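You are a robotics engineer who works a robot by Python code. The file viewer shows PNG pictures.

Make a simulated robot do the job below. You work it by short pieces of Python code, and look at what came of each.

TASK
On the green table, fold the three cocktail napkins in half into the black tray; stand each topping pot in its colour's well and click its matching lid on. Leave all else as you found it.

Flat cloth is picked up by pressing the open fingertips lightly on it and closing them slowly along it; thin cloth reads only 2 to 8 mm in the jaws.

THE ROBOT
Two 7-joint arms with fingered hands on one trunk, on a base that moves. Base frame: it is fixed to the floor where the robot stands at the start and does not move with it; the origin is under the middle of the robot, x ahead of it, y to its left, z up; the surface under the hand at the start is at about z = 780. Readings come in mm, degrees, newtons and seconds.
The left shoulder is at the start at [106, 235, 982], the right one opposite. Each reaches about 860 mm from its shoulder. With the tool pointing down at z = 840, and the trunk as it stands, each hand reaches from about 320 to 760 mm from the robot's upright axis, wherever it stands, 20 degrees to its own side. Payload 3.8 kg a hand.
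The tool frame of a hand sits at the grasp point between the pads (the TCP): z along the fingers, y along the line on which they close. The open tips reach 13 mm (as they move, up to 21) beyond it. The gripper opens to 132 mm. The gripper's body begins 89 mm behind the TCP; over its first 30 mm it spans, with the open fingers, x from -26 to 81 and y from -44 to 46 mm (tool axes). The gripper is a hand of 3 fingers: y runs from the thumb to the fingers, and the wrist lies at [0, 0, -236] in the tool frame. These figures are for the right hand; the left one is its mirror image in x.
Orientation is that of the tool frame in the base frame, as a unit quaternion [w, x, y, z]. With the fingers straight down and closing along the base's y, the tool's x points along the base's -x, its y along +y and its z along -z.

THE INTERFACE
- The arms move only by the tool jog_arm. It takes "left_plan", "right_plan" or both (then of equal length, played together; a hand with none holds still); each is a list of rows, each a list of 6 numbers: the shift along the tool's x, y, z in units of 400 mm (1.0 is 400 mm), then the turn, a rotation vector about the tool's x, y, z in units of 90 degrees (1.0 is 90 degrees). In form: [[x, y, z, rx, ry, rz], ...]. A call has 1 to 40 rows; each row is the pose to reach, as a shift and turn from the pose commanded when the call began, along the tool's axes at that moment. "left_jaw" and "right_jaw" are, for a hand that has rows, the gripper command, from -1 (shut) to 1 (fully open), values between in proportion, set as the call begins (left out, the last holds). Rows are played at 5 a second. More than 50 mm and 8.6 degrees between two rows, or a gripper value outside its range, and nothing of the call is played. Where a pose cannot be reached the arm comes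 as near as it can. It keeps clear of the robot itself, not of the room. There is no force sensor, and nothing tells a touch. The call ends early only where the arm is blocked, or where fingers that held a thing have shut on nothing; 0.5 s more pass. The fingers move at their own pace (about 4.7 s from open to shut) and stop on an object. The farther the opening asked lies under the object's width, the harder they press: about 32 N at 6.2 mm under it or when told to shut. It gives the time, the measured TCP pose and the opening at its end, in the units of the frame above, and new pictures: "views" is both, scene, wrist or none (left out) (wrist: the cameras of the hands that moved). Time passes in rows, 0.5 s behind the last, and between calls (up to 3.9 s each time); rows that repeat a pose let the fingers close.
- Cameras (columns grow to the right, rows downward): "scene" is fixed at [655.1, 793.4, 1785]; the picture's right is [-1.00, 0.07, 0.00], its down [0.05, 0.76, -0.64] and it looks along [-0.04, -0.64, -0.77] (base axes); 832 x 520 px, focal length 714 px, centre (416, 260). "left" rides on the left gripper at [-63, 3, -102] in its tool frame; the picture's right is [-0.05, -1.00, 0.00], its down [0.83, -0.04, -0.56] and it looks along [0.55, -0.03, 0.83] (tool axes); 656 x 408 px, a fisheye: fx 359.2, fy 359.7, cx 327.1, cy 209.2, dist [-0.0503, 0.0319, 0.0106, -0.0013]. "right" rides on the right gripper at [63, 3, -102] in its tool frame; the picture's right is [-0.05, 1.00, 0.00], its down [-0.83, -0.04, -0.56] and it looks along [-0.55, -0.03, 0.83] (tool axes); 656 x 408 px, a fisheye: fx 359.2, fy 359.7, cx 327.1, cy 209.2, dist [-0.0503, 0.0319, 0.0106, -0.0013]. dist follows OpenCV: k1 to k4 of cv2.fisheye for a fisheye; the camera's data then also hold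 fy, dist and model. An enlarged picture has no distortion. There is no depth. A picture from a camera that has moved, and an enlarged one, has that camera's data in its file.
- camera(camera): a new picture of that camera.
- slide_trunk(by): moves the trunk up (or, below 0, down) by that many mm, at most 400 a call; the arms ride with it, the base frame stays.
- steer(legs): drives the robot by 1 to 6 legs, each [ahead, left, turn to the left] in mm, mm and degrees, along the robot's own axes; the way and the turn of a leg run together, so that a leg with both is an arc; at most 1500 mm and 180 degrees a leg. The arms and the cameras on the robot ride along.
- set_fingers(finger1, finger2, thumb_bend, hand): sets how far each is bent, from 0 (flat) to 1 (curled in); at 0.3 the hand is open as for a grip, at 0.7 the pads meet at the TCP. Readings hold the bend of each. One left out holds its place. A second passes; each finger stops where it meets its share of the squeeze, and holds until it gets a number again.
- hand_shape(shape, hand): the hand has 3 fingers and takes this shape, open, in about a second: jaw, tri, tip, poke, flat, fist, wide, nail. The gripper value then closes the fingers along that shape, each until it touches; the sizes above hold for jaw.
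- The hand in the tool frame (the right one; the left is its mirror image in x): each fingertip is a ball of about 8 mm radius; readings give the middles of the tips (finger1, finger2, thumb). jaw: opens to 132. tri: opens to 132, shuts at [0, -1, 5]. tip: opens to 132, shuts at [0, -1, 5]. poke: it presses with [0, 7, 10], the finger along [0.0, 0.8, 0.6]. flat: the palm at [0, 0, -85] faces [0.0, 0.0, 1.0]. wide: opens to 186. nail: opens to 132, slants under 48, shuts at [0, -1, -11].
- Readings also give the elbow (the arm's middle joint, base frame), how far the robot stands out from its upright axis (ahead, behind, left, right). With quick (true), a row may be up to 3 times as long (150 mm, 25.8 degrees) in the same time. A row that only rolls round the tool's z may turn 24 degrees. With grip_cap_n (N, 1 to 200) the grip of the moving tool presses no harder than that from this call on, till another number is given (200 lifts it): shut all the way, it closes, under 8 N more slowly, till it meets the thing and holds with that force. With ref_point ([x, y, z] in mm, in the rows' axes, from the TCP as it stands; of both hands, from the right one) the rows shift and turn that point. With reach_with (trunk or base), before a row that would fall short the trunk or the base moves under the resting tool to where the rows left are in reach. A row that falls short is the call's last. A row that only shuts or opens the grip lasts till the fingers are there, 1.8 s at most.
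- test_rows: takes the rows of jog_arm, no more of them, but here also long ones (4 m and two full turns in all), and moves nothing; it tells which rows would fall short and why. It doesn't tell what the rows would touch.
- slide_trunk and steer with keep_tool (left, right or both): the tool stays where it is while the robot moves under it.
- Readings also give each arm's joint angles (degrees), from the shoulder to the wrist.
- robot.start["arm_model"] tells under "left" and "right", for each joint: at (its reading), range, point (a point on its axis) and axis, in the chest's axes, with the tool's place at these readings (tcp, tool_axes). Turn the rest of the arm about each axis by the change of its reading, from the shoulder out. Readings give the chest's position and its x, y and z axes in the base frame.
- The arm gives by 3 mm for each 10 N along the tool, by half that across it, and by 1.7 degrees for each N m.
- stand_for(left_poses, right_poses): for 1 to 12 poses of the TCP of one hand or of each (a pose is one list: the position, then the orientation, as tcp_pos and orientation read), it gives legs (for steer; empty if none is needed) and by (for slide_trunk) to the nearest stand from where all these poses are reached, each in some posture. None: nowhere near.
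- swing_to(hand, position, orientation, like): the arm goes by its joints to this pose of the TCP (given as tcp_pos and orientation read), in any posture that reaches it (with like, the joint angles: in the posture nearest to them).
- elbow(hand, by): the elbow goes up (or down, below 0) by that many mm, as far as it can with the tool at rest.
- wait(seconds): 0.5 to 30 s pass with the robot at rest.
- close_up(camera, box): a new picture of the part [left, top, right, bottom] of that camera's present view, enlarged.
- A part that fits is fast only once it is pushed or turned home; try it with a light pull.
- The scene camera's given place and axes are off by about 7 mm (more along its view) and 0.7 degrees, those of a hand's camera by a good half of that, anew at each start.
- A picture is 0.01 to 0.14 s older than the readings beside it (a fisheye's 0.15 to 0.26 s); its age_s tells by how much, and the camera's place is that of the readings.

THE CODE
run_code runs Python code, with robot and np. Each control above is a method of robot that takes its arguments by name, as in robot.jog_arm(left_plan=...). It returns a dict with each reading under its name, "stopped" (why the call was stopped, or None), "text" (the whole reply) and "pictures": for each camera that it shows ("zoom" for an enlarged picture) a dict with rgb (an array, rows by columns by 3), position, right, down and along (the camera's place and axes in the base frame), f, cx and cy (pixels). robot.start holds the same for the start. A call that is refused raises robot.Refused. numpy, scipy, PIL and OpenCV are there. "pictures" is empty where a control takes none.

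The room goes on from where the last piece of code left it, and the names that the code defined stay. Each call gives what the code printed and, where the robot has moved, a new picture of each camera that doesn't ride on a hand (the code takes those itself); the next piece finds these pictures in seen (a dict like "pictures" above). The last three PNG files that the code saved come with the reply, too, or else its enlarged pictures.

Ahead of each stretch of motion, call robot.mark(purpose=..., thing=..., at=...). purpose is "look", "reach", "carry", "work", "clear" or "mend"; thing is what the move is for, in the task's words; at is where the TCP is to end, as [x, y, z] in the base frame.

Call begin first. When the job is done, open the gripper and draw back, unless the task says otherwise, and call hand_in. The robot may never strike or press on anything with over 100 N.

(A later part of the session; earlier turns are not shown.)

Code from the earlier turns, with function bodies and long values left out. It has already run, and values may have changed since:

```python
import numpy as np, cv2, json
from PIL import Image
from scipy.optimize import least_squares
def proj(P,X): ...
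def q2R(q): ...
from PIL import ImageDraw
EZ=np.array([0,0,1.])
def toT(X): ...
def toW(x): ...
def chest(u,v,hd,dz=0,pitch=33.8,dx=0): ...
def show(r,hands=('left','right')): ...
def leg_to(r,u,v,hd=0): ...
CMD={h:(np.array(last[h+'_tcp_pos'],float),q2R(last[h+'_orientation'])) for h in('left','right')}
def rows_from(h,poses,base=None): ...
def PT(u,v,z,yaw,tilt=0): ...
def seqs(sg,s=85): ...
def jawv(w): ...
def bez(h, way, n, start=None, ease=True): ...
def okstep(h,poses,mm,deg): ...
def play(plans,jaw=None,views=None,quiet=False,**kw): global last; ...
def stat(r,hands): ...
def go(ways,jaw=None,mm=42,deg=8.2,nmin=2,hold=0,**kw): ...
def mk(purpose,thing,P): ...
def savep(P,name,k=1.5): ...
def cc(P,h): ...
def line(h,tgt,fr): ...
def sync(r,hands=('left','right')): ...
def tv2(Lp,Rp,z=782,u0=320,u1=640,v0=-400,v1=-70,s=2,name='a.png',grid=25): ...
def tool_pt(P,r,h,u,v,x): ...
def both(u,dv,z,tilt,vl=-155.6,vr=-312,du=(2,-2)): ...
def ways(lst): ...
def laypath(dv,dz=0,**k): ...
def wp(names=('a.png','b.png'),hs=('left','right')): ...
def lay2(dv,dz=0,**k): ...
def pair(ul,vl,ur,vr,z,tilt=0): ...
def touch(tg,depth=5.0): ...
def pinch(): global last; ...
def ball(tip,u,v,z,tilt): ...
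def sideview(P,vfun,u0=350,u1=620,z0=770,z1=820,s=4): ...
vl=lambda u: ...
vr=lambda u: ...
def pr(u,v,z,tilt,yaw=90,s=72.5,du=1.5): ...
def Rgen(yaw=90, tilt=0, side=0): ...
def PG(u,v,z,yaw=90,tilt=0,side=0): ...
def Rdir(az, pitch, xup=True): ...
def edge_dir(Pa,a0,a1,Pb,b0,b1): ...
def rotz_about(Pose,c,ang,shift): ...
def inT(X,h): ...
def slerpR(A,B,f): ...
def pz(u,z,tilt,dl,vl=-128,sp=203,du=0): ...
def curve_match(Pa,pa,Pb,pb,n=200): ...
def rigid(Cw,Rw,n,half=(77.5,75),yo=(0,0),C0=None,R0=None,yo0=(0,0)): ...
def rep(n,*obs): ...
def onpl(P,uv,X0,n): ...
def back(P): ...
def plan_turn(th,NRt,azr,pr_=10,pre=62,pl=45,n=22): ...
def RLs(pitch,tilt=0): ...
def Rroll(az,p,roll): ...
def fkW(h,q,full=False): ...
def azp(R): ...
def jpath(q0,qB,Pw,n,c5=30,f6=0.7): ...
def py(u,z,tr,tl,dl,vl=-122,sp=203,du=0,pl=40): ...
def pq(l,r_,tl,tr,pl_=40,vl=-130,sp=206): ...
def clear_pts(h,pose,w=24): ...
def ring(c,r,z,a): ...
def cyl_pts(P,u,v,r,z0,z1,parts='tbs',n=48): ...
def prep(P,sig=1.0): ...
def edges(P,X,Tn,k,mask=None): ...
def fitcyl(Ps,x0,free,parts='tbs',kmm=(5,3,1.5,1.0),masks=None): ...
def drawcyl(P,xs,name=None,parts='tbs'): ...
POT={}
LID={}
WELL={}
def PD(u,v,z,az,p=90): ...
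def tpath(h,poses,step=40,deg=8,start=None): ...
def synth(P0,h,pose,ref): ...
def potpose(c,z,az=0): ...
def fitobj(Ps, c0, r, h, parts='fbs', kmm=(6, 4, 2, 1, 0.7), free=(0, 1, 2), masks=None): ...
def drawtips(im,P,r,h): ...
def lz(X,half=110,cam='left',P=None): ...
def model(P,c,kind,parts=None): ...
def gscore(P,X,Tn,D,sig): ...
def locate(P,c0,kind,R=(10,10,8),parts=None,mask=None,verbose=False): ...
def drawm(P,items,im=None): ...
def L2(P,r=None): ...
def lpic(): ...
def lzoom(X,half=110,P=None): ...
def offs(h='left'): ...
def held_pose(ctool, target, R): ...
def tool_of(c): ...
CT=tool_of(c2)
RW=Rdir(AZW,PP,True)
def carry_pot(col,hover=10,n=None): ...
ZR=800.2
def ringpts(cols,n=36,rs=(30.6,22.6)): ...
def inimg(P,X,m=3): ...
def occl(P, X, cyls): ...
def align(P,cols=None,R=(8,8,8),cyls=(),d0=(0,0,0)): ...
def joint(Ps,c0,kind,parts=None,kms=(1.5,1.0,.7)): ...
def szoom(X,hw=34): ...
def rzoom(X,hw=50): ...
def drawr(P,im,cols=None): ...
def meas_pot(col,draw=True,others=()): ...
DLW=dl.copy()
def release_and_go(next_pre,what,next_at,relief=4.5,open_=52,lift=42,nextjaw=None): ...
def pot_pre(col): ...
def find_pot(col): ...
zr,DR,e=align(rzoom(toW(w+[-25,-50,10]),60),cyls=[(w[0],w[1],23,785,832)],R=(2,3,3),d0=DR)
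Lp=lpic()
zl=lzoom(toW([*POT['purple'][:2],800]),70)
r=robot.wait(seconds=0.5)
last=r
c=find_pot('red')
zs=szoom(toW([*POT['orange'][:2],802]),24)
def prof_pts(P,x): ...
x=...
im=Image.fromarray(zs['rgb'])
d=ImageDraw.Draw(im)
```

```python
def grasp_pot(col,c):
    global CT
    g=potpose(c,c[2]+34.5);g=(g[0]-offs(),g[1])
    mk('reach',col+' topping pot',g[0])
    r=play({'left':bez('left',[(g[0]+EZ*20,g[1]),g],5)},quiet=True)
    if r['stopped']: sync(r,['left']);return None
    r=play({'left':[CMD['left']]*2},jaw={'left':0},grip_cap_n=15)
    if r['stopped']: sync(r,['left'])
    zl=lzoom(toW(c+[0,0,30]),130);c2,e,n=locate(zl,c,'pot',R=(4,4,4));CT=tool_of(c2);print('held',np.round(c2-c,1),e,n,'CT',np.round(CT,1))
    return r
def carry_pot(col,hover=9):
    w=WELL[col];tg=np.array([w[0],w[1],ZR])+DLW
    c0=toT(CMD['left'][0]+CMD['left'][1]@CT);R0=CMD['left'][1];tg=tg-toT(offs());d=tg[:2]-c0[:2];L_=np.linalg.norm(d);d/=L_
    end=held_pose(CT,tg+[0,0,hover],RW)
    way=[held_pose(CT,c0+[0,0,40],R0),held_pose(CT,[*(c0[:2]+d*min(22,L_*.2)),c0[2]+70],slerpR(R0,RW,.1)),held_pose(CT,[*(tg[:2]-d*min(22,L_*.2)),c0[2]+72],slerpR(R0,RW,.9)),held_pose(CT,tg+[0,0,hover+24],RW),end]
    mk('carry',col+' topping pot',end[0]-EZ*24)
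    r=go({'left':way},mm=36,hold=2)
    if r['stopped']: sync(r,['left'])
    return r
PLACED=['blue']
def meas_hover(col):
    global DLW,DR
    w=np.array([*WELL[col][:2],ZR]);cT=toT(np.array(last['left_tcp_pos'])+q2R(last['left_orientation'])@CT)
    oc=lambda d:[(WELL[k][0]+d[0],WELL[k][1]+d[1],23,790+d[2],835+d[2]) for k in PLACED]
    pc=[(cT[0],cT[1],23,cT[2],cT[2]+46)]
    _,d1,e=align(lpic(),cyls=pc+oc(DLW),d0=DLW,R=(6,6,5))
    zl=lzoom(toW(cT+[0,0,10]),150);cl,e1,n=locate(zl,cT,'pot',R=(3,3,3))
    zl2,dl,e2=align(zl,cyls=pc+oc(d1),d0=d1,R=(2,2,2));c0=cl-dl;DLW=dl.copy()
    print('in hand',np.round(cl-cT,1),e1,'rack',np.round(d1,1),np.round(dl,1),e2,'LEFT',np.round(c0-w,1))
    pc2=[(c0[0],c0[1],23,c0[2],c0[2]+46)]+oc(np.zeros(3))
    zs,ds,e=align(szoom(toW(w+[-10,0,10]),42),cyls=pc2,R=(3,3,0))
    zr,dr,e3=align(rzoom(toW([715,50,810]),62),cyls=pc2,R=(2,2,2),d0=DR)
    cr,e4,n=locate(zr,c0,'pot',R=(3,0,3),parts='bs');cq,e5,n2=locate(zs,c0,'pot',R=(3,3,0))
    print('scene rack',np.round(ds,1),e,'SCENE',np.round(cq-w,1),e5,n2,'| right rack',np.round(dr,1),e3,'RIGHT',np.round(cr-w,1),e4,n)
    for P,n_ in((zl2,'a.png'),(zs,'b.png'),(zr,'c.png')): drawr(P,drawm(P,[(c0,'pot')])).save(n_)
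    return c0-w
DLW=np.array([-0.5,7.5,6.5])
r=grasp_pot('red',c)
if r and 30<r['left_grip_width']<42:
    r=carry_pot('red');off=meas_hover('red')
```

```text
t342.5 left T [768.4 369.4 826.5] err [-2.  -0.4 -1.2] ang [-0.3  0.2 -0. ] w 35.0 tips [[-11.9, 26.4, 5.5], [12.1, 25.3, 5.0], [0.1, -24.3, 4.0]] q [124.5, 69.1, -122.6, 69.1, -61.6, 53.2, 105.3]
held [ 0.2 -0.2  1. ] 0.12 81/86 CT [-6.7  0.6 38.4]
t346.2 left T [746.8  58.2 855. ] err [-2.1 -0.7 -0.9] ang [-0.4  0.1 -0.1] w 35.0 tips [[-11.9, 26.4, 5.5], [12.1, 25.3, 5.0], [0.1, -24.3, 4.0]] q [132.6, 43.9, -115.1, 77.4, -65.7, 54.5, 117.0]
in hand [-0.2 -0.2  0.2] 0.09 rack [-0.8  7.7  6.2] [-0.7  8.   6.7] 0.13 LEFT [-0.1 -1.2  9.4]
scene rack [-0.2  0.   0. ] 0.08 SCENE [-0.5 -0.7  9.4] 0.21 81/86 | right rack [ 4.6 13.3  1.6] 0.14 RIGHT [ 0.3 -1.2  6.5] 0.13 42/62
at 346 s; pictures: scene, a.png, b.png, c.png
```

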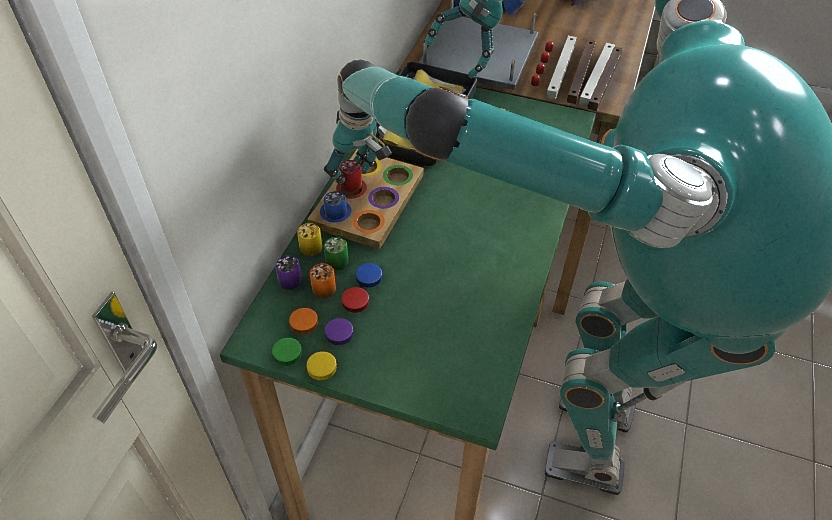

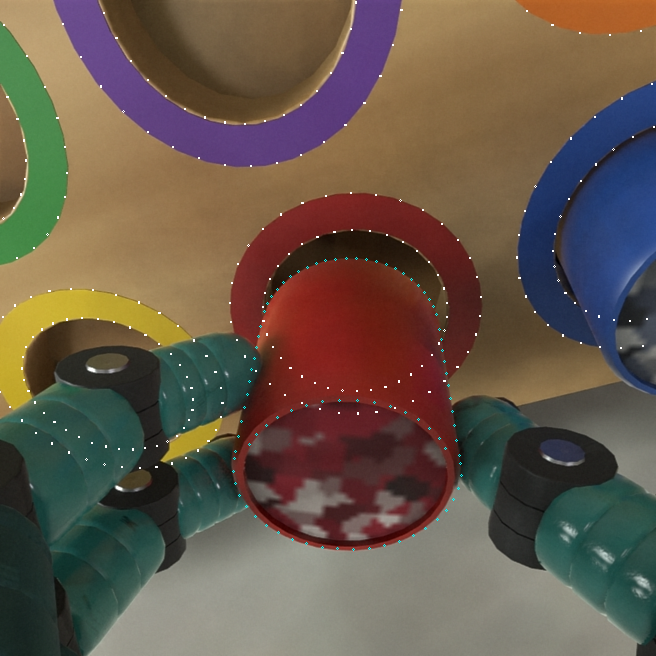

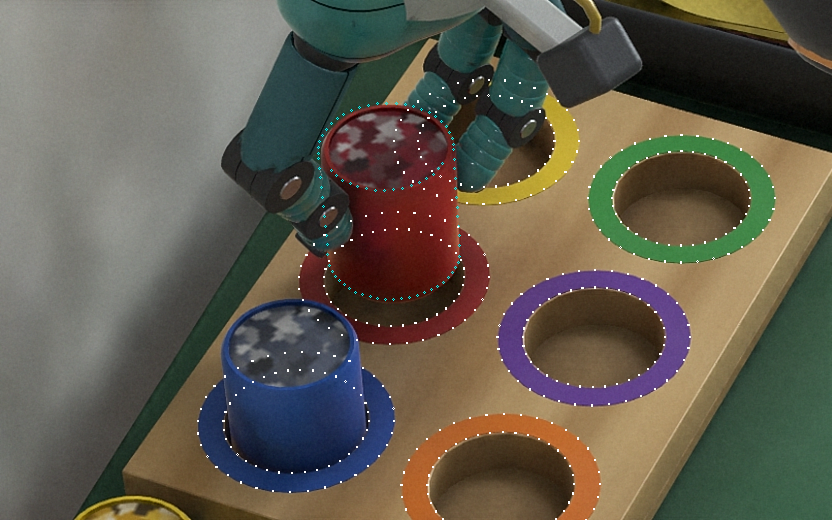

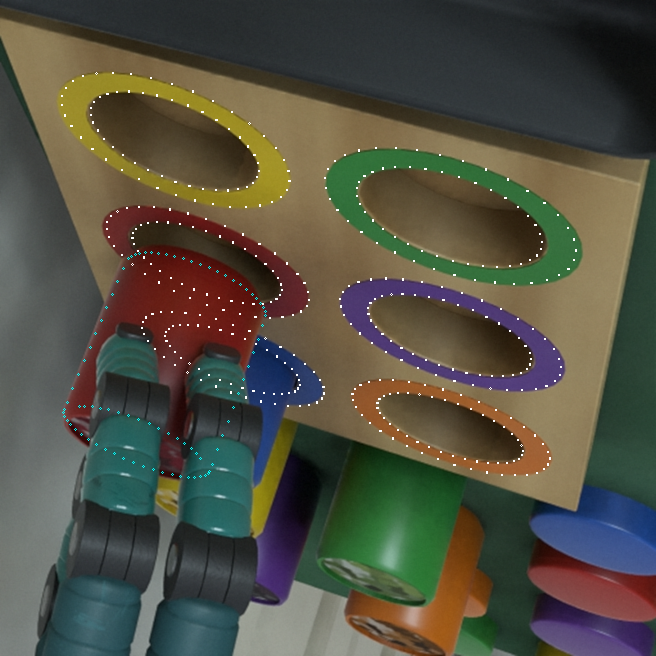

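```python
def insert_pot(col,off):
    P0,R0=CMD['left'];e0=offs()[2];dd=toW([-off[0],-off[1],0]);D=off[2]+12+1.8
    mk('carry',col+' topping pot',P0+dd-EZ*D)
    r=play({'left':[(P0+dd-EZ*2.5,R0),(P0+dd-EZ*7,R0),(P0+dd-EZ*13,R0),(P0+dd-EZ*(D-3.5),R0),(P0+dd-EZ*D,R0)]})
    if r['stopped']: sync(r,['left'])
    pr_=offs()[2]-e0;print('press mm',round(pr_,1));return pr_
def release_and_go(next_pre,what,next_at,relief=2,open_=54,lift=42,nextjaw=None):
    P0,R0=CMD['left']
    mk('clear',what[0],P0+EZ*lift)
    r=play({'left':[(P0+EZ*relief,R0)]*2},jaw={'left':open_},quiet=True)
    P1=CMD['left'][0];d=next_pre[0]-P1;d[2]=0;L_=np.linalg.norm(d);d/=L_;top=max(P1[2]+lift+8,next_pre[0][2]+8)
    a=P1+d*min(25,.2*L_);a[2]=top;b=next_pre[0]-d*min(25,.2*L_);b[2]=top
    way=[(P1+EZ*(lift-14),R0),(a,slerpR(R0,next_pre[1],.12)),(b,slerpR(R0,next_pre[1],.92)),next_pre]
    mk('reach',what[1],next_at)
    r=go({'left':way},mm=38,hold=2,jaw=None if nextjaw is None else {'left':nextjaw})
    if r['stopped']: sync(r,['left'])
    return r
def check_right(cols,name='c.png'):
    zr,dr,e=align(rzoom(toW([715,50,815]),62),cyls=[(WELL[k][0],WELL[k][1],23,790,835) for k in PLACED],R=(2,2,2),d0=DR);it=[]
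    for k in cols:
        w=np.array([*WELL[k][:2],ZR]);cr,e,n=locate(zr,w+[0,0,-11],'pot',R=(2,0,5),parts='fs');print(k,'in well',np.round(cr-w,1),e,n);it.append((cr,'pot'))
    drawm(zr,it).save(name)
OFFP=np.array([0.5,4.5,6.8])
p=insert_pot('red',off*[1,.85,1])
if p<4.5:
    PLACED.append('red');pre,at=pot_pre('yellow')
    r=release_and_go(pre,('red topping pot','yellow topping pot'),at,relief=max(0,p))
    c=find_pot('yellow');check_right(['red'])
```

```text
t347.4 left T [747.   59.3 834.2] err [-2.  -0.6  1.5] ang [-0.4 -0.  -0. ] w 35.0 tips [[-11.9, 26.4, 5.5], [12.1, 25.3, 5.0], [0.1, -24.3, 4.0]] q [131.5, 42.9, -117.0, 77.2, -65.8, 51.7, 117.1]
press mm 2.4
t350.9 left T [765.1 211.7 860.4] err [-1.2 -0.4 -0.3] ang [-0.3  0.2 -0.2] w 53.4 tips [[-12.5, 34.5, 5.1], [11.5, 34.8, 4.3], [0.2, -36.3, 4.2]] q [133.7, 57.2, -123.4, 78.4, -65.0, 54.1, 127.5]
yellow pot [766.5 213.8 787.5] 0.08 85/86 off [-0.3  7.   7.5]
red in well [  0.3   0.  -10.8] 0.18 60/62
at 351 s; pictures: scene, a.png, c.png
```

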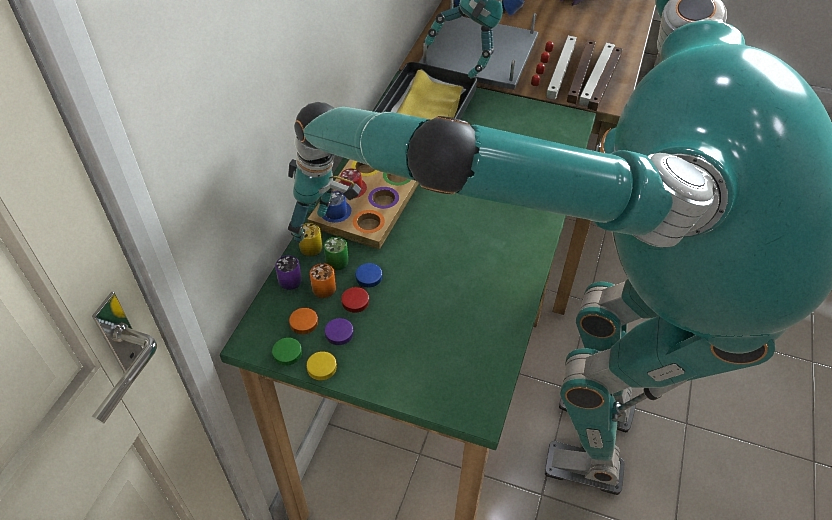

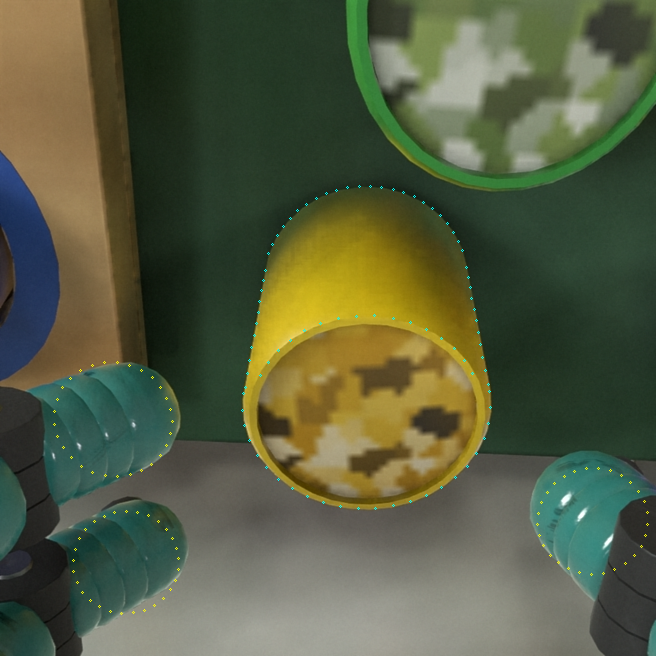

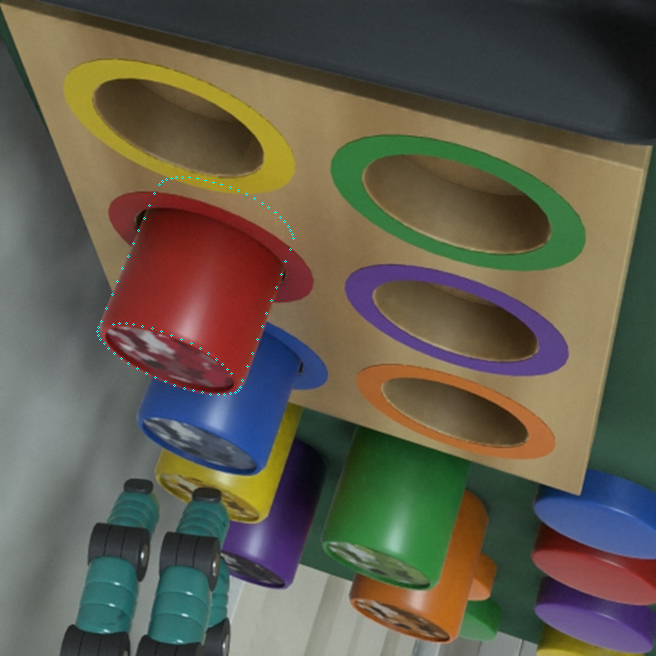

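```python
r=grasp_pot('yellow',c)
if r and 30<r['left_grip_width']<42:
    r=carry_pot('yellow');off=meas_hover('yellow')
```

```text
t353.7 left T [765.1 214.8 827.5] err [-1.5 -0.2  0.3] ang [-0.3  0.2 -0.2] w 34.8 tips [[-12.2, 25.3, 4.6], [11.7, 24.2, 5.2], [-0.3, -26.4, 4.2]] q [130.4, 56.1, -123.9, 78.0, -66.5, 50.8, 128.2]
held [ 0.5  0.7 -0.9] 0.09 81/86 CT [-6.5  0.1 40.4]
t356.8 left T [741.6 -11.5 857.2] err [-2.   0.   0.7] ang [-0.3 -0.   0. ] w 34.8 tips [[-12.2, 25.3, 4.6], [11.7, 24.2, 5.2], [-0.3, -26.4, 4.2]] q [133.8, 34.2, -114.4, 71.4, -63.6, 55.7, 121.1]
in hand [-1.   0.1 -0.2] 0.11 rack [-1.1  8.7  7.2] [-0.6  8.7  7. ] 0.12 LEFT [-1.6 -0.7  9. ]
scene rack [-0.1  0.   0. ] 0.07 SCENE [-1.8 -1.4  9. ] 0.16 72/86 | right rack [ 4.5 13.3  1.5] 0.15 RIGHT [-1.6 -0.7  8. ] 0.15 37/62
at 357 s; pictures: scene, a.png, b.png, c.png
```

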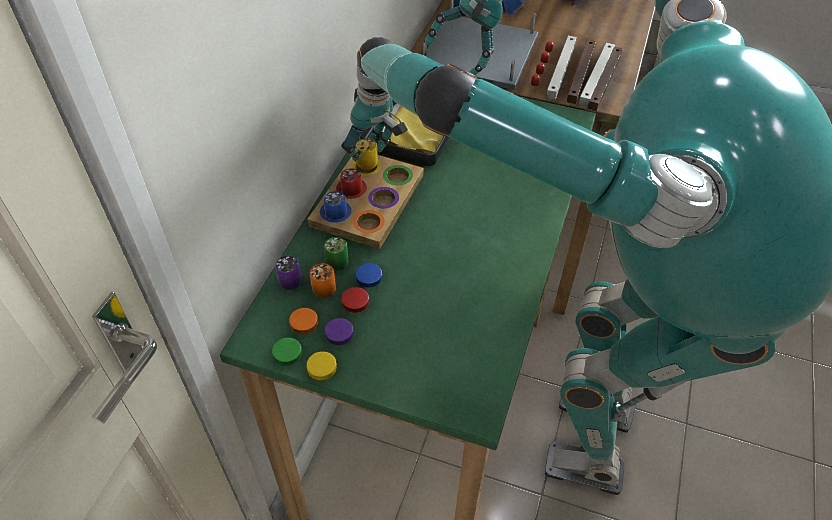

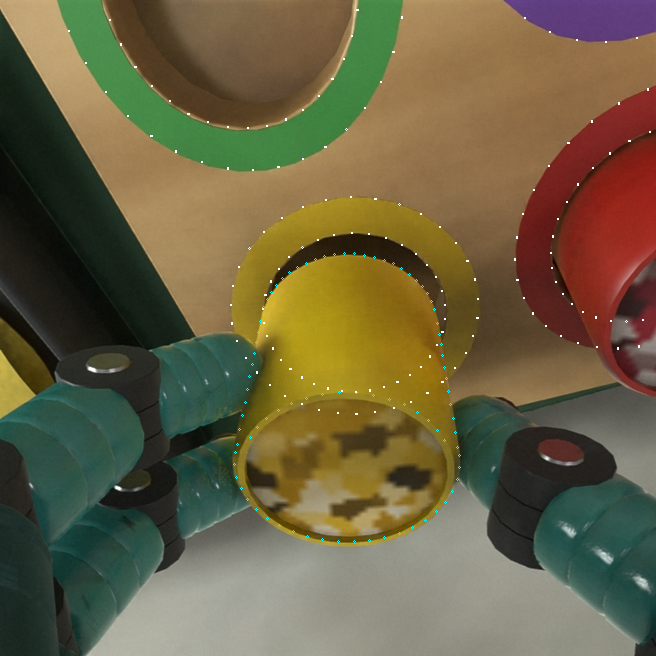

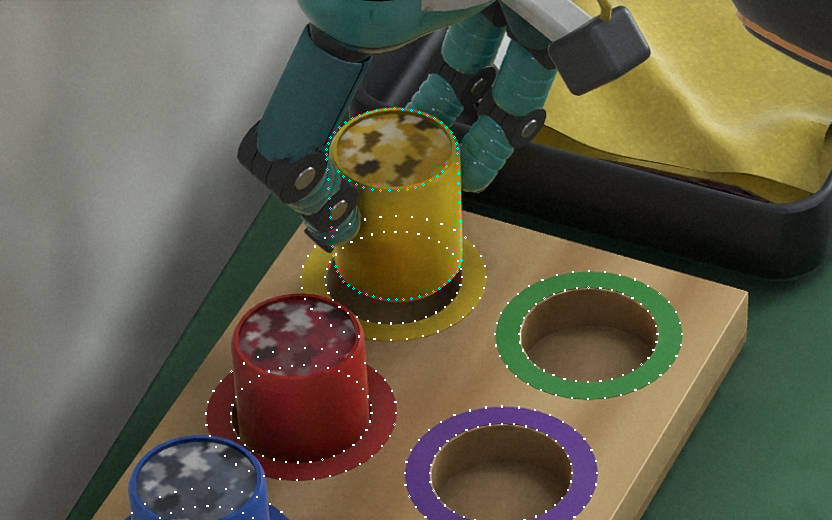

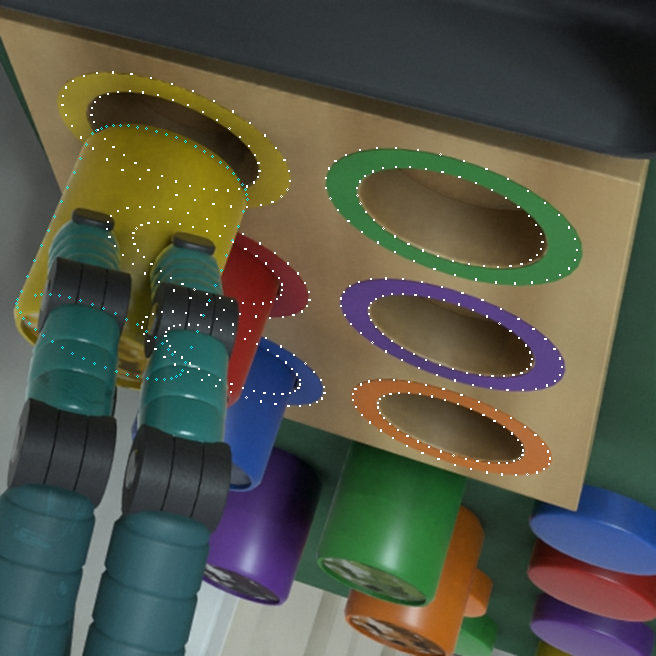

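```python
p=insert_pot('yellow',np.array([-1.6,-0.9,8.8]))
if p<4.5:
    PLACED.append('yellow');OFFP=np.array([0,6,7.]);pre,at=pot_pre('orange')
    r=release_and_go(pre,('yellow topping pot','orange topping pot'),at,relief=max(0,p))
    c=find_pot('orange');check_right(['yellow'])
```

```text
t358.1 left T [743.3 -11.2 835.2] err [-1.9 -0.6  1.3] ang [-0.3 -0.   0. ] w 34.8 tips [[-12.2, 25.3, 4.6], [11.7, 24.2, 5.2], [-0.3, -26.4, 4.2]] q [131.8, 33.1, -115.0, 70.7, -64.7, 53.8, 121.4]
press mm 0.6
t362.8 left T [701.  295.7 861. ] err [-1.8  0.4  0.1] ang [-0.  -0.1 -0.2] w 53.2 tips [[-11.5, 35.1, 5.6], [12.0, 34.8, 5.4], [0.1, -35.7, 3.8]] q [136.5, 75.6, -125.3, 95.6, -74.9, 53.6, 128.6]
orange pot [703.2 295.5 786. ] 0.08 86/86 off [-0.7  6.9  6. ]
yellow in well [  0.4   0.  -10.5] 0.19 58/62
at 363 s; pictures: scene, a.png, c.png
```

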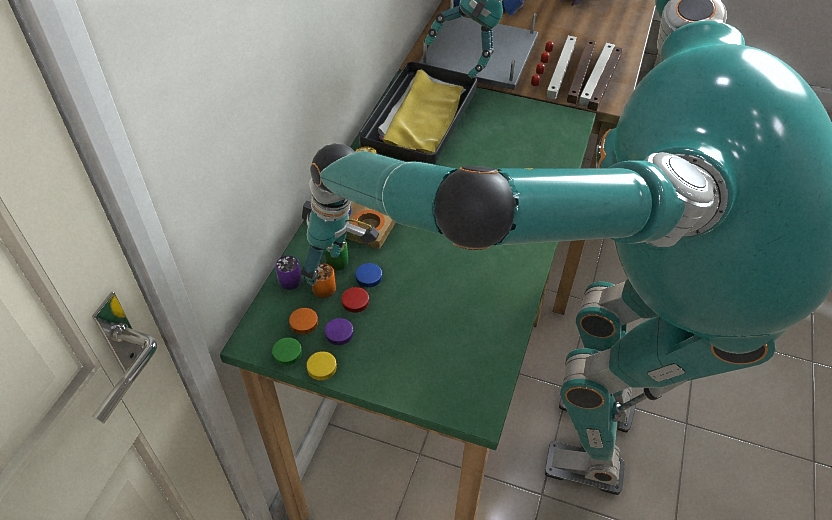

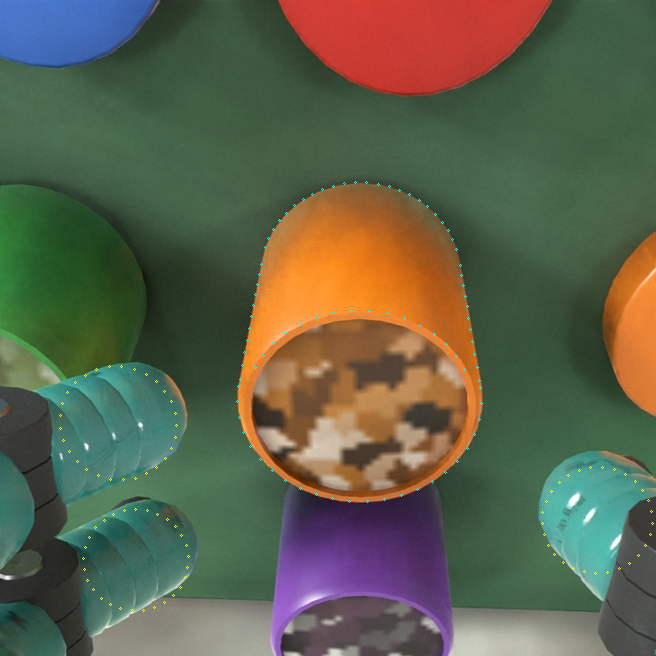

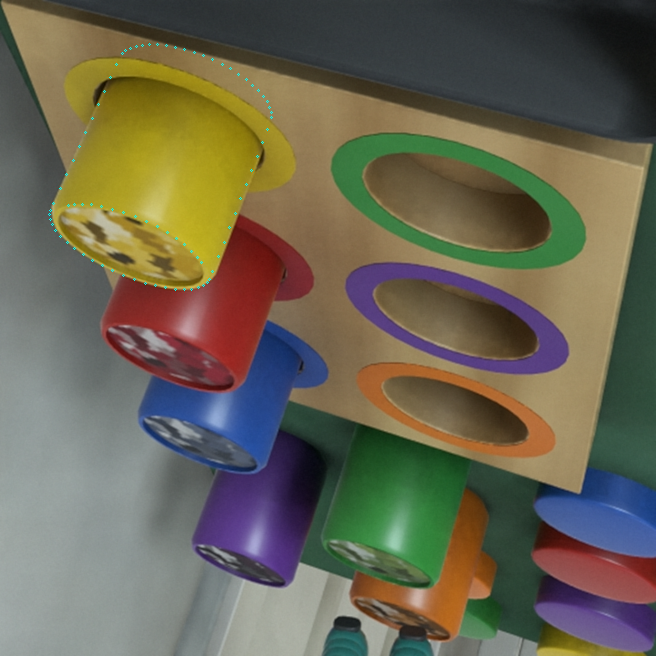

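```python
r=grasp_pot('orange',c)
print({k:v for k,v in r.items() if 'open' in k or 'grip' in k or k=='stopped'})
print(r['text'][:900])
```

```text
t365.6 left T [701.9 295.8 825.2] err [-2.  -0.1 -0.1] ang [-0.   0.  -0.4] w 35.0 tips [[-12.7, 25.6, 4.6], [11.5, 25.1, 5.4], [-0.8, -26.4, 4.2]] q [132.3, 73.7, -125.6, 95.0, -77.1, 49.4, 130.2]
held [-0.1  0.1  1.1] 0.13 78/86 CT [-6.8  0.2 37.5]
{'stopped': None, 'left_grip_width': 35.0, 'right_grip_width': 99.4}
t: 365.6
left_tcp_pos: [761.7, 1.4, 825.2]
left_orientation: [0.021, 0.974, -0.199, 0.102]
left_grip_width: 35.0
left_shape: jaw
left_bend: [0.6, 0.6, 0.59]
left_fingertips: [[-12.7, 25.6, 4.6], [11.5, 25.1, 5.4], [-0.8, -26.4, 4.2]]
left_joint angles: [132.3, 73.7, -125.6, 95.0, -77.1, 49.4, 130.2]
left_elbow: [555.0, 227.0, 1201.0]
right_tcp_pos: [487.4, -518.7, 917.9]
right_orientation: [0.256, -0.503, 0.822, -0.076]
right_grip_width: 99.4
right_shape: jaw
right_bend: [0.4, 0.4, 0.4]
right_fingertips: [[11.6, 57.4, 6.0], [-12.8, 56.5, 5.2], [-0.1, -59.0, 4.7]]
right_joint angles: [109.8, 98.2, -84.6, 117.6, 97.3, -49.3, -131.1]
right_elbow: [84.1, -624.9, 1167.0]
left joints allow a turn about the tool's z of: [300.0, -50.0]
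trunk travel left (down, up): [-384.0, 98.0]
robot x, y, heading: [97.8, -57.6, -22.4]
stands out: [610.0, 280.0, 520.0, 600.0]
chest position: [134.4, -75.7, 108
at 366 s; pictures: scene, 697_zoom.png
```

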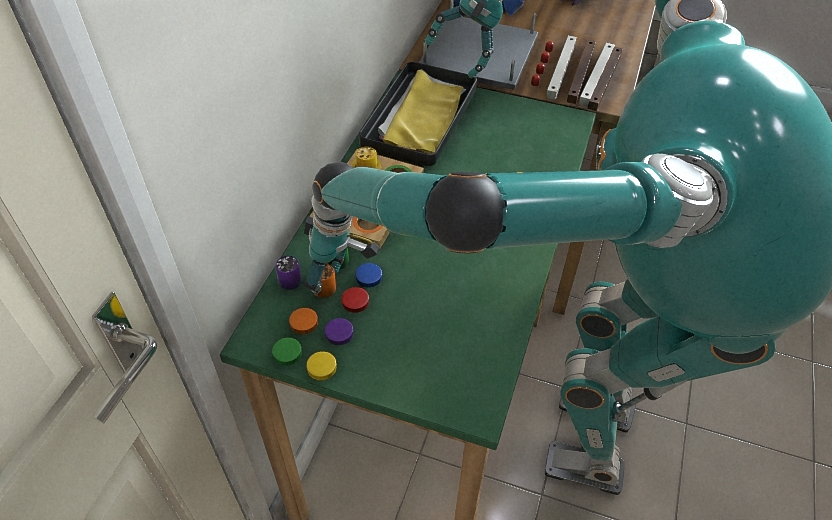

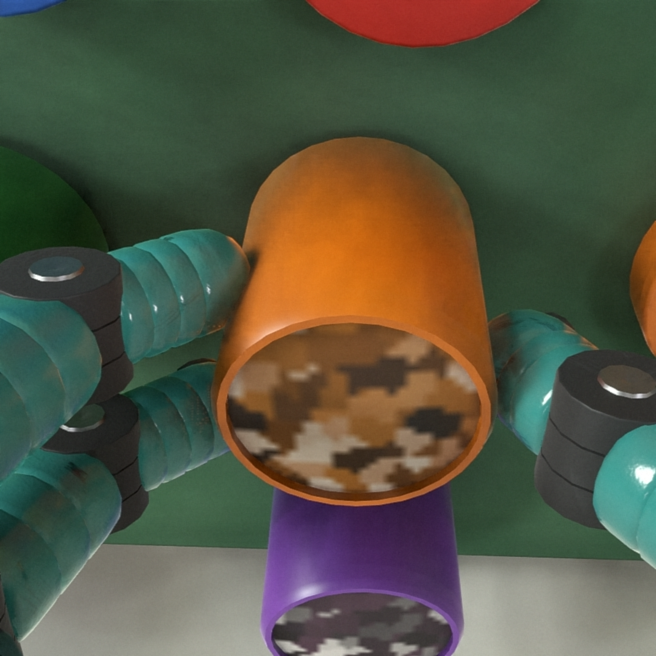

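```python
r=carry_pot('orange'); print(r['stopped']); off=meas_hover('orange'); print(off)
```

```text
t368.1 left T [680.7 133.5 854.3] err [-1.8 -0.1 -0.1] ang [-0.4  0.3  0. ] w 35.0 tips [[-12.7, 25.6, 4.6], [11.5, 25.1, 5.4], [-0.8, -26.4, 4.2]] q [134.9, 61.2, -116.9, 100.4, -75.8, 51.8, 124.4]
None
in hand [-1.  -0.  -0.1] 0.12 rack [-0.9  8.1  4.8] [-1.1  8.4  5.2] 0.1 LEFT [-0.4  0.1 10.7]
scene rack [-0.1  0.1  0. ] 0.07 SCENE [-1.   1.7 10.7] 0.13 67/86 | right rack [ 4.2 12.5  1.9] 0.14 RIGHT [0.5 0.1 7.2] 0.15 40/62
[-0.4  0.1 10.7]
at 368 s; pictures: scene, a.png, b.png, c.png
```

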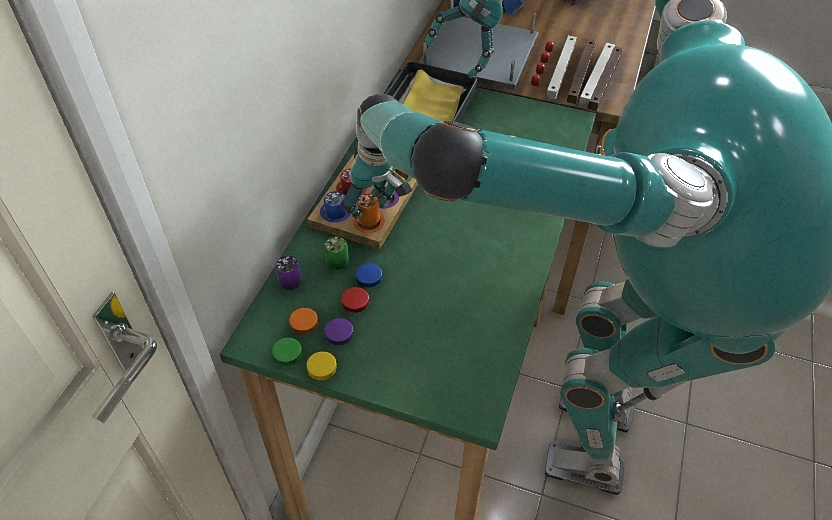

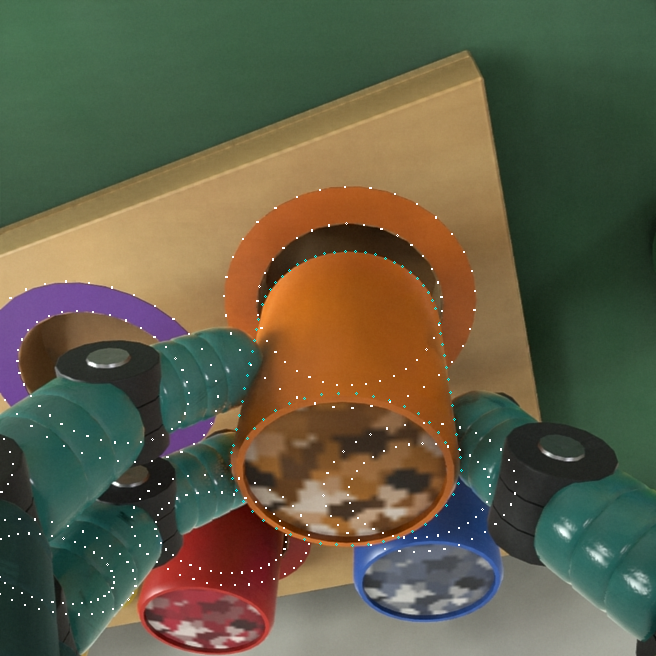

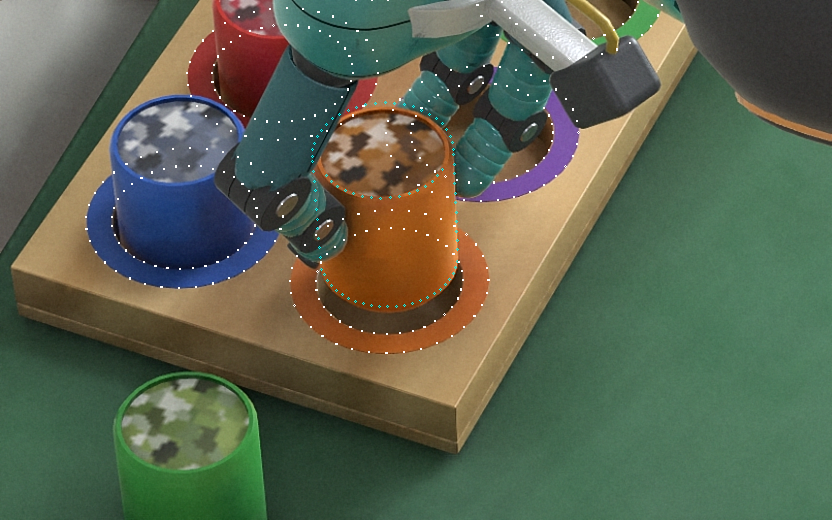

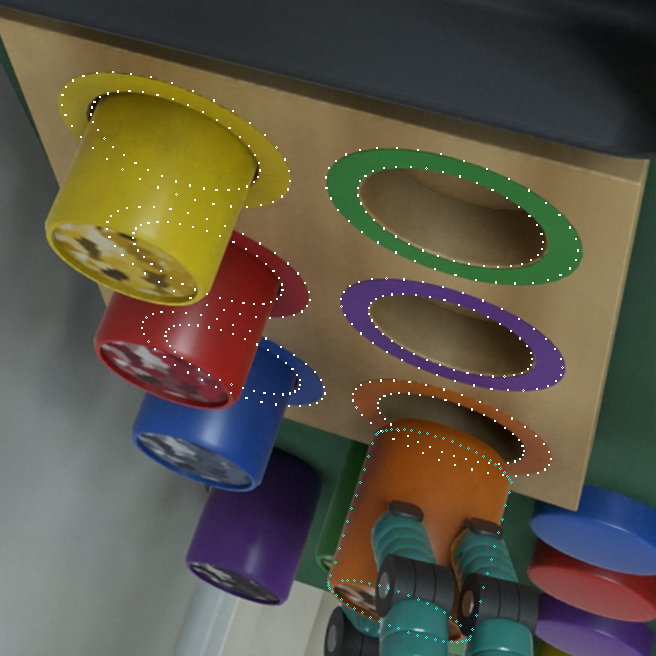

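```python
p=insert_pot('orange',np.array([-0.2,0.3,9.5]))
if p<4.5:
    PLACED.append('orange')
    pre,at=pot_pre('purple')
    r=release_and_go(pre,('orange topping pot','purple topping pot'),at,relief=max(0,p)); print(r['stopped'])
    c=find_pot('purple'); check_right(['orange'])
```

```text
t369.3 left T [681.  133.5 832.7] err [-1.7  0.2  1.6] ang [-0.4  0.3  0. ] w 35.0 tips [[-12.7, 25.6, 4.6], [11.5, 25.1, 5.4], [-0.8, -26.4, 4.2]] q [132.7, 60.1, -117.6, 100.1, -77.9, 49.6, 125.6]
press mm 1.7
t372.6 left T [763.3 307.4 860.7] err [-1.3  0.2 -0.2] ang [-0.4  0.3 -0.3] w 53.8 tips [[-12.2, 34.9, 5.2], [12.3, 34.6, 5.3], [-0.3, -36.7, 4.6]] q [129.6, 68.0, -119.7, 76.4, -66.8, 57.1, 116.2]
None
purple pot [770.9 299.3 784.4] 0.12 59/86 off [ 5.3 -1.1  4.4]
orange in well [  0.1   0.  -11.2] 0.21 57/62
at 373 s; pictures: scene, a.png, c.png
```

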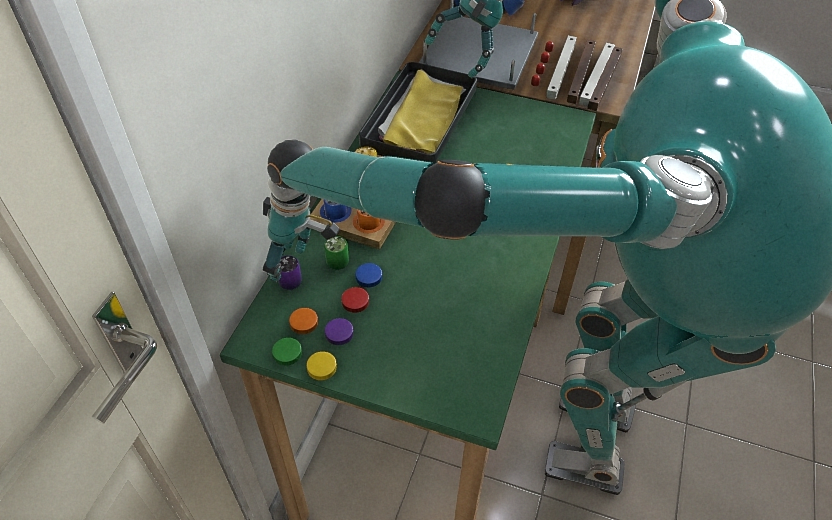

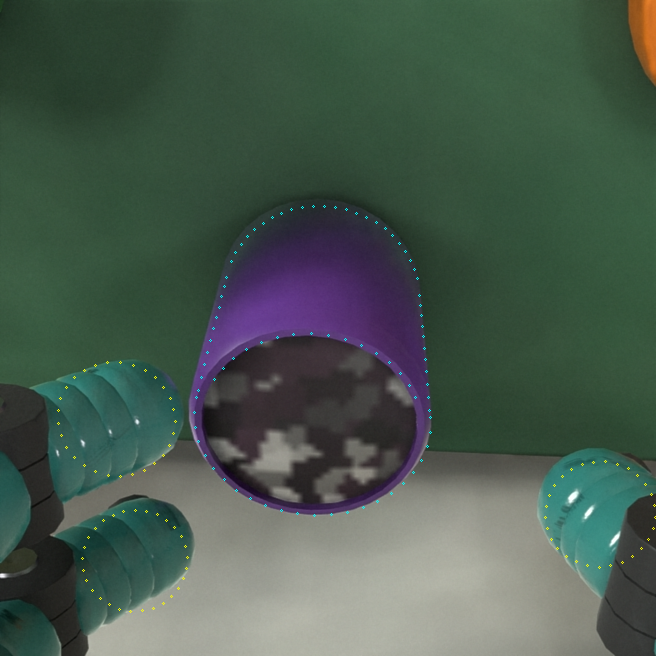

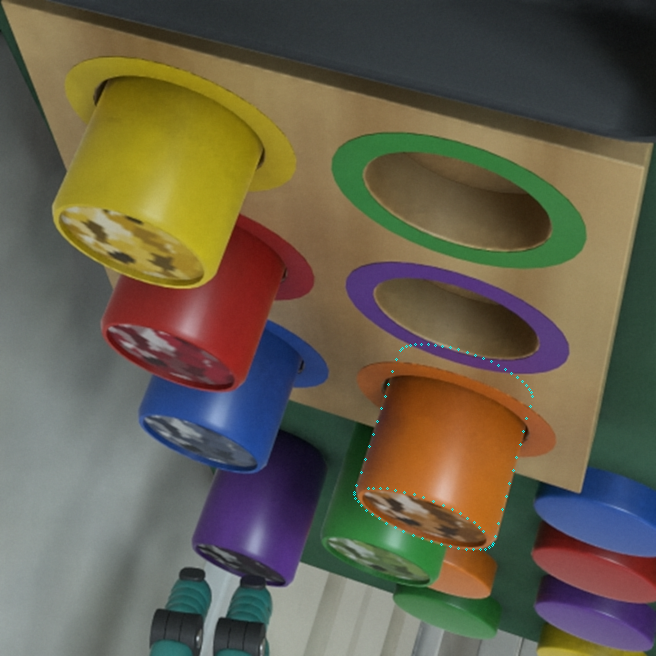

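```python
c0=np.array([*POT['purple'][:2],780.])
zs=szoom(toW(c0+[0,0,25]),42)
cq,e,n=locate(zs,c0,'pot',R=(10,10,0)); print(np.round(cq,1),e,n,POT['purple'])
drawm(zs,[(cq,'pot'),(c0,'pot')]).save('b.png')
zl=lzoom(toW(c+[0,0,30]),120);c2,e,n=locate(zl,c,'pot',R=(4,4,5));print(np.round(c2,1),e,n)
drawtips(drawm(zl,[(c2,'pot')]),zl,last,'left').save('a.png')
```

```text
[768.9 292.2 780. ] 0.08 70/86 [765.6 300.4  21.  780.  825.1]
[768.4 298.8 786.7] 0.09 85/86
at 373 s; pictures: b.png, a.png
```

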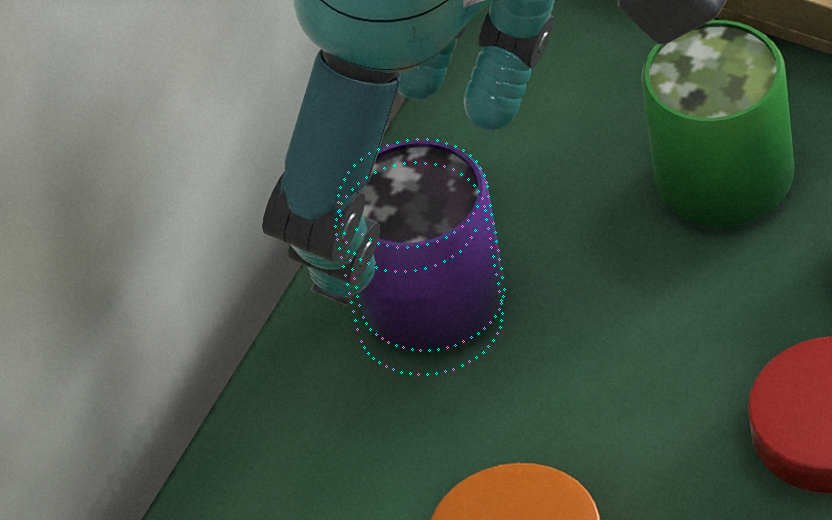

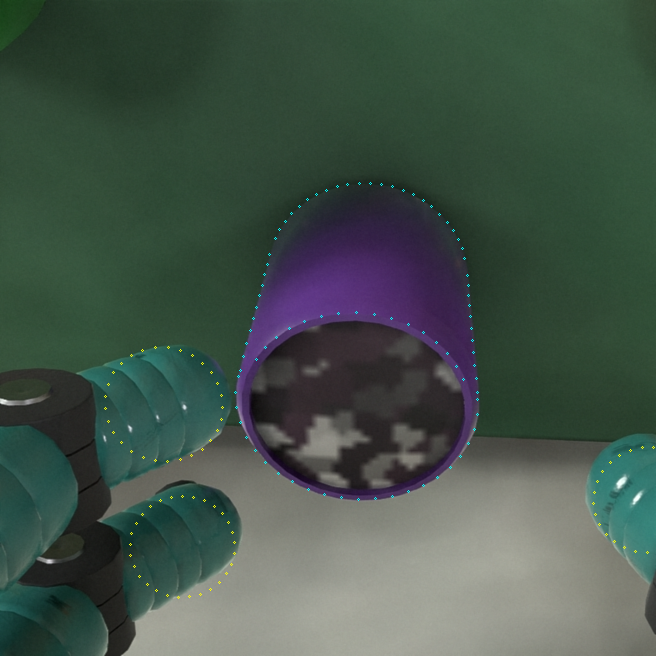

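```python
c=c2.copy()
r=grasp_pot('purple',c)
if r and 30<r['left_grip_width']<42:
    r=carry_pot('purple'); print(r['stopped']); off=meas_hover('purple'); print(off)
```

```text
t375.3 left T [767.2 299.4 826.2] err [-1.4 -0.1 -0.1] ang [-0.3  0.3 -0.2] w 35.4 tips [[-11.6, 24.3, 4.5], [12.0, 24.5, 5.0], [0.1, -26.4, 4.1]] q [125.9, 65.4, -119.7, 75.2, -67.7, 53.5, 117.4]
held [ 3.9 -0.2 -2.1] 0.11 60/86 CT [-3.4  0.6 41.8]
t378.6 left T [671.6  64.9 856.2] err [-2.3 -0.   0.1] ang [-0.2  0.1  0. ] w 35.4 tips [[-11.6, 24.3, 4.5], [12.0, 24.5, 5.0], [0.1, -26.4, 4.1]] q [137.3, 51.6, -116.4, 99.0, -75.2, 51.3, 132.8]
None
in hand [-3.7  1.6  3.4] 0.1 rack [-0.6  8.3  6.1] [-0.2  8.3  5.8] 0.14 LEFT [-5.5  1.6 11.9]
scene rack [-0.1  0.1  0. ] 0.08 SCENE [-5.1  2.  11.9] 0.1 66/86 | right rack [3.3 9.4 3.4] 0.15 RIGHT [-5.6  1.6  8.9] 0.14 39/62
[-5.5  1.6 11.9]
at 379 s; pictures: scene, a.png, b.png, c.png
```

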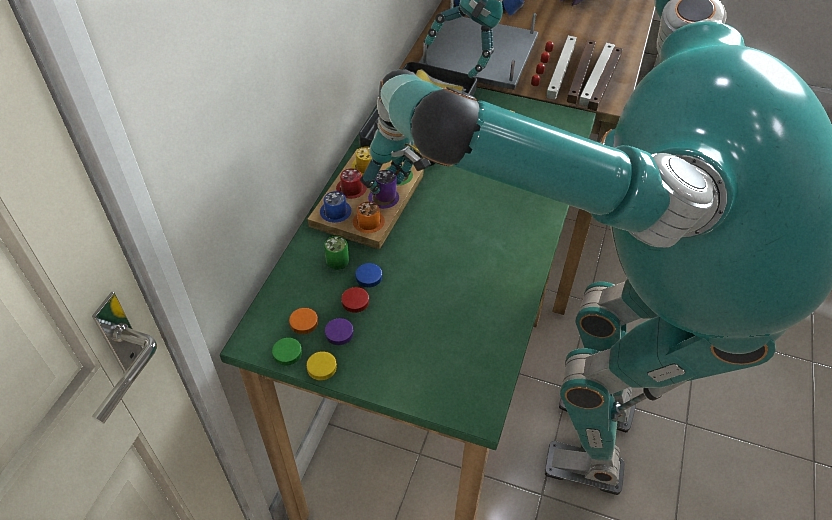

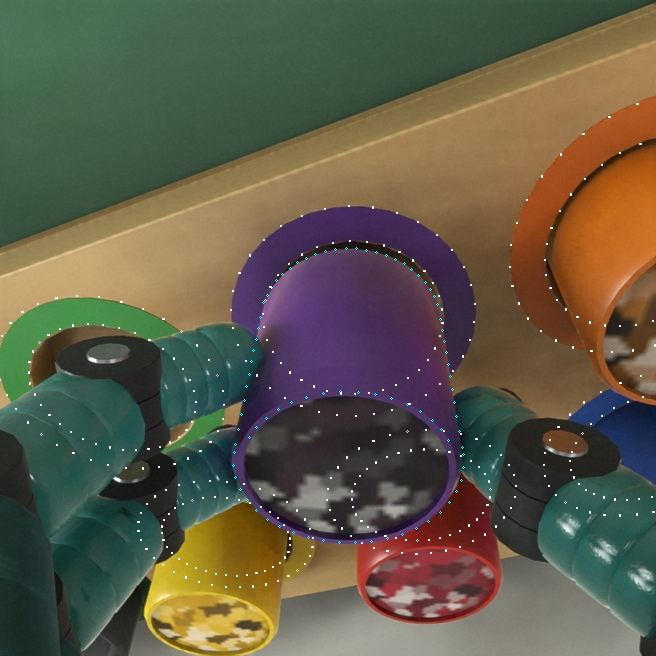

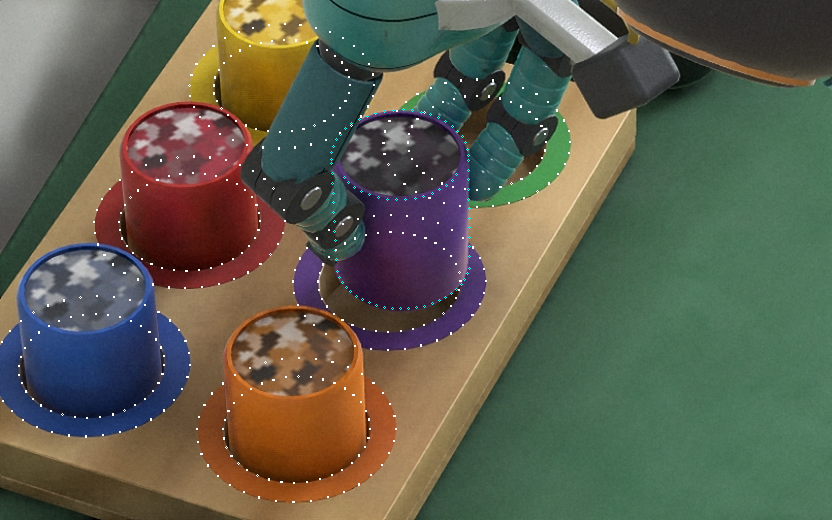

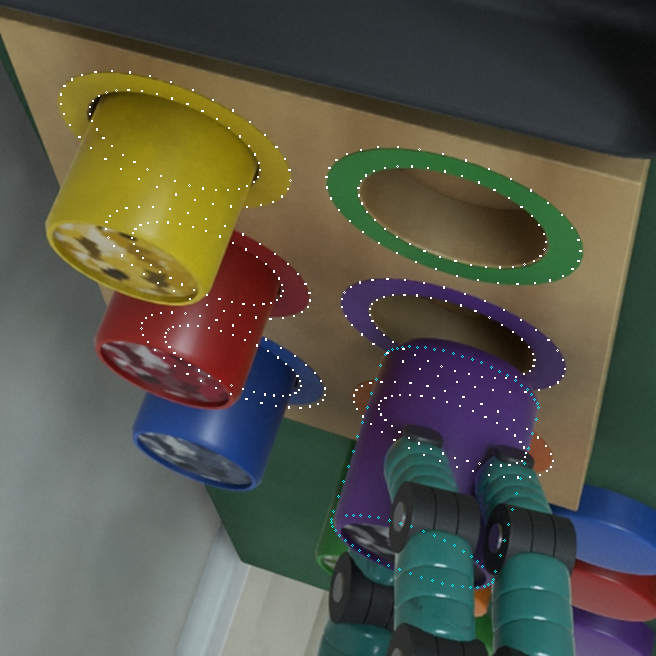

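```python
p=insert_pot('purple',np.array([-5.4,1.7,10.8]))
if p<4.5:
    PLACED.append('purple')
    pre,at=pot_pre('green')
    r=release_and_go(pre,('purple topping pot','green topping pot'),at,relief=max(0,p)); print(r['stopped'])
    c=find_pot('green'); check_right(['purple'])
```

```text
t379.9 left T [677.9  62.8 832.9] err [-1.4 -0.4  1.4] ang [-0.2  0.1  0. ] w 35.5 tips [[-11.6, 24.3, 4.5], [12.0, 24.5, 5.0], [0.1, -26.4, 4.1]] q [134.7, 49.7, -116.9, 97.2, -76.9, 49.4, 133.3]
press mm 1.3
t382.9 left T [704.8 228.7 861.3] err [-1.3  0.   0.4] ang [-0.4  0.2 -0.1] w 53.0 tips [[-11.9, 34.0, 5.3], [11.6, 35.1, 5.5], [0.7, -34.6, 4.7]] q [135.9, 68.1, -122.0, 96.2, -75.7, 54.1, 137.8]
None
green pot [707.2 227.9 785.9] 0.08 85/86 off [0.1 6.  5.9]
purple in well [  0.2   0.  -11.6] 0.14 54/62
at 383 s; pictures: scene, a.png, c.png
```

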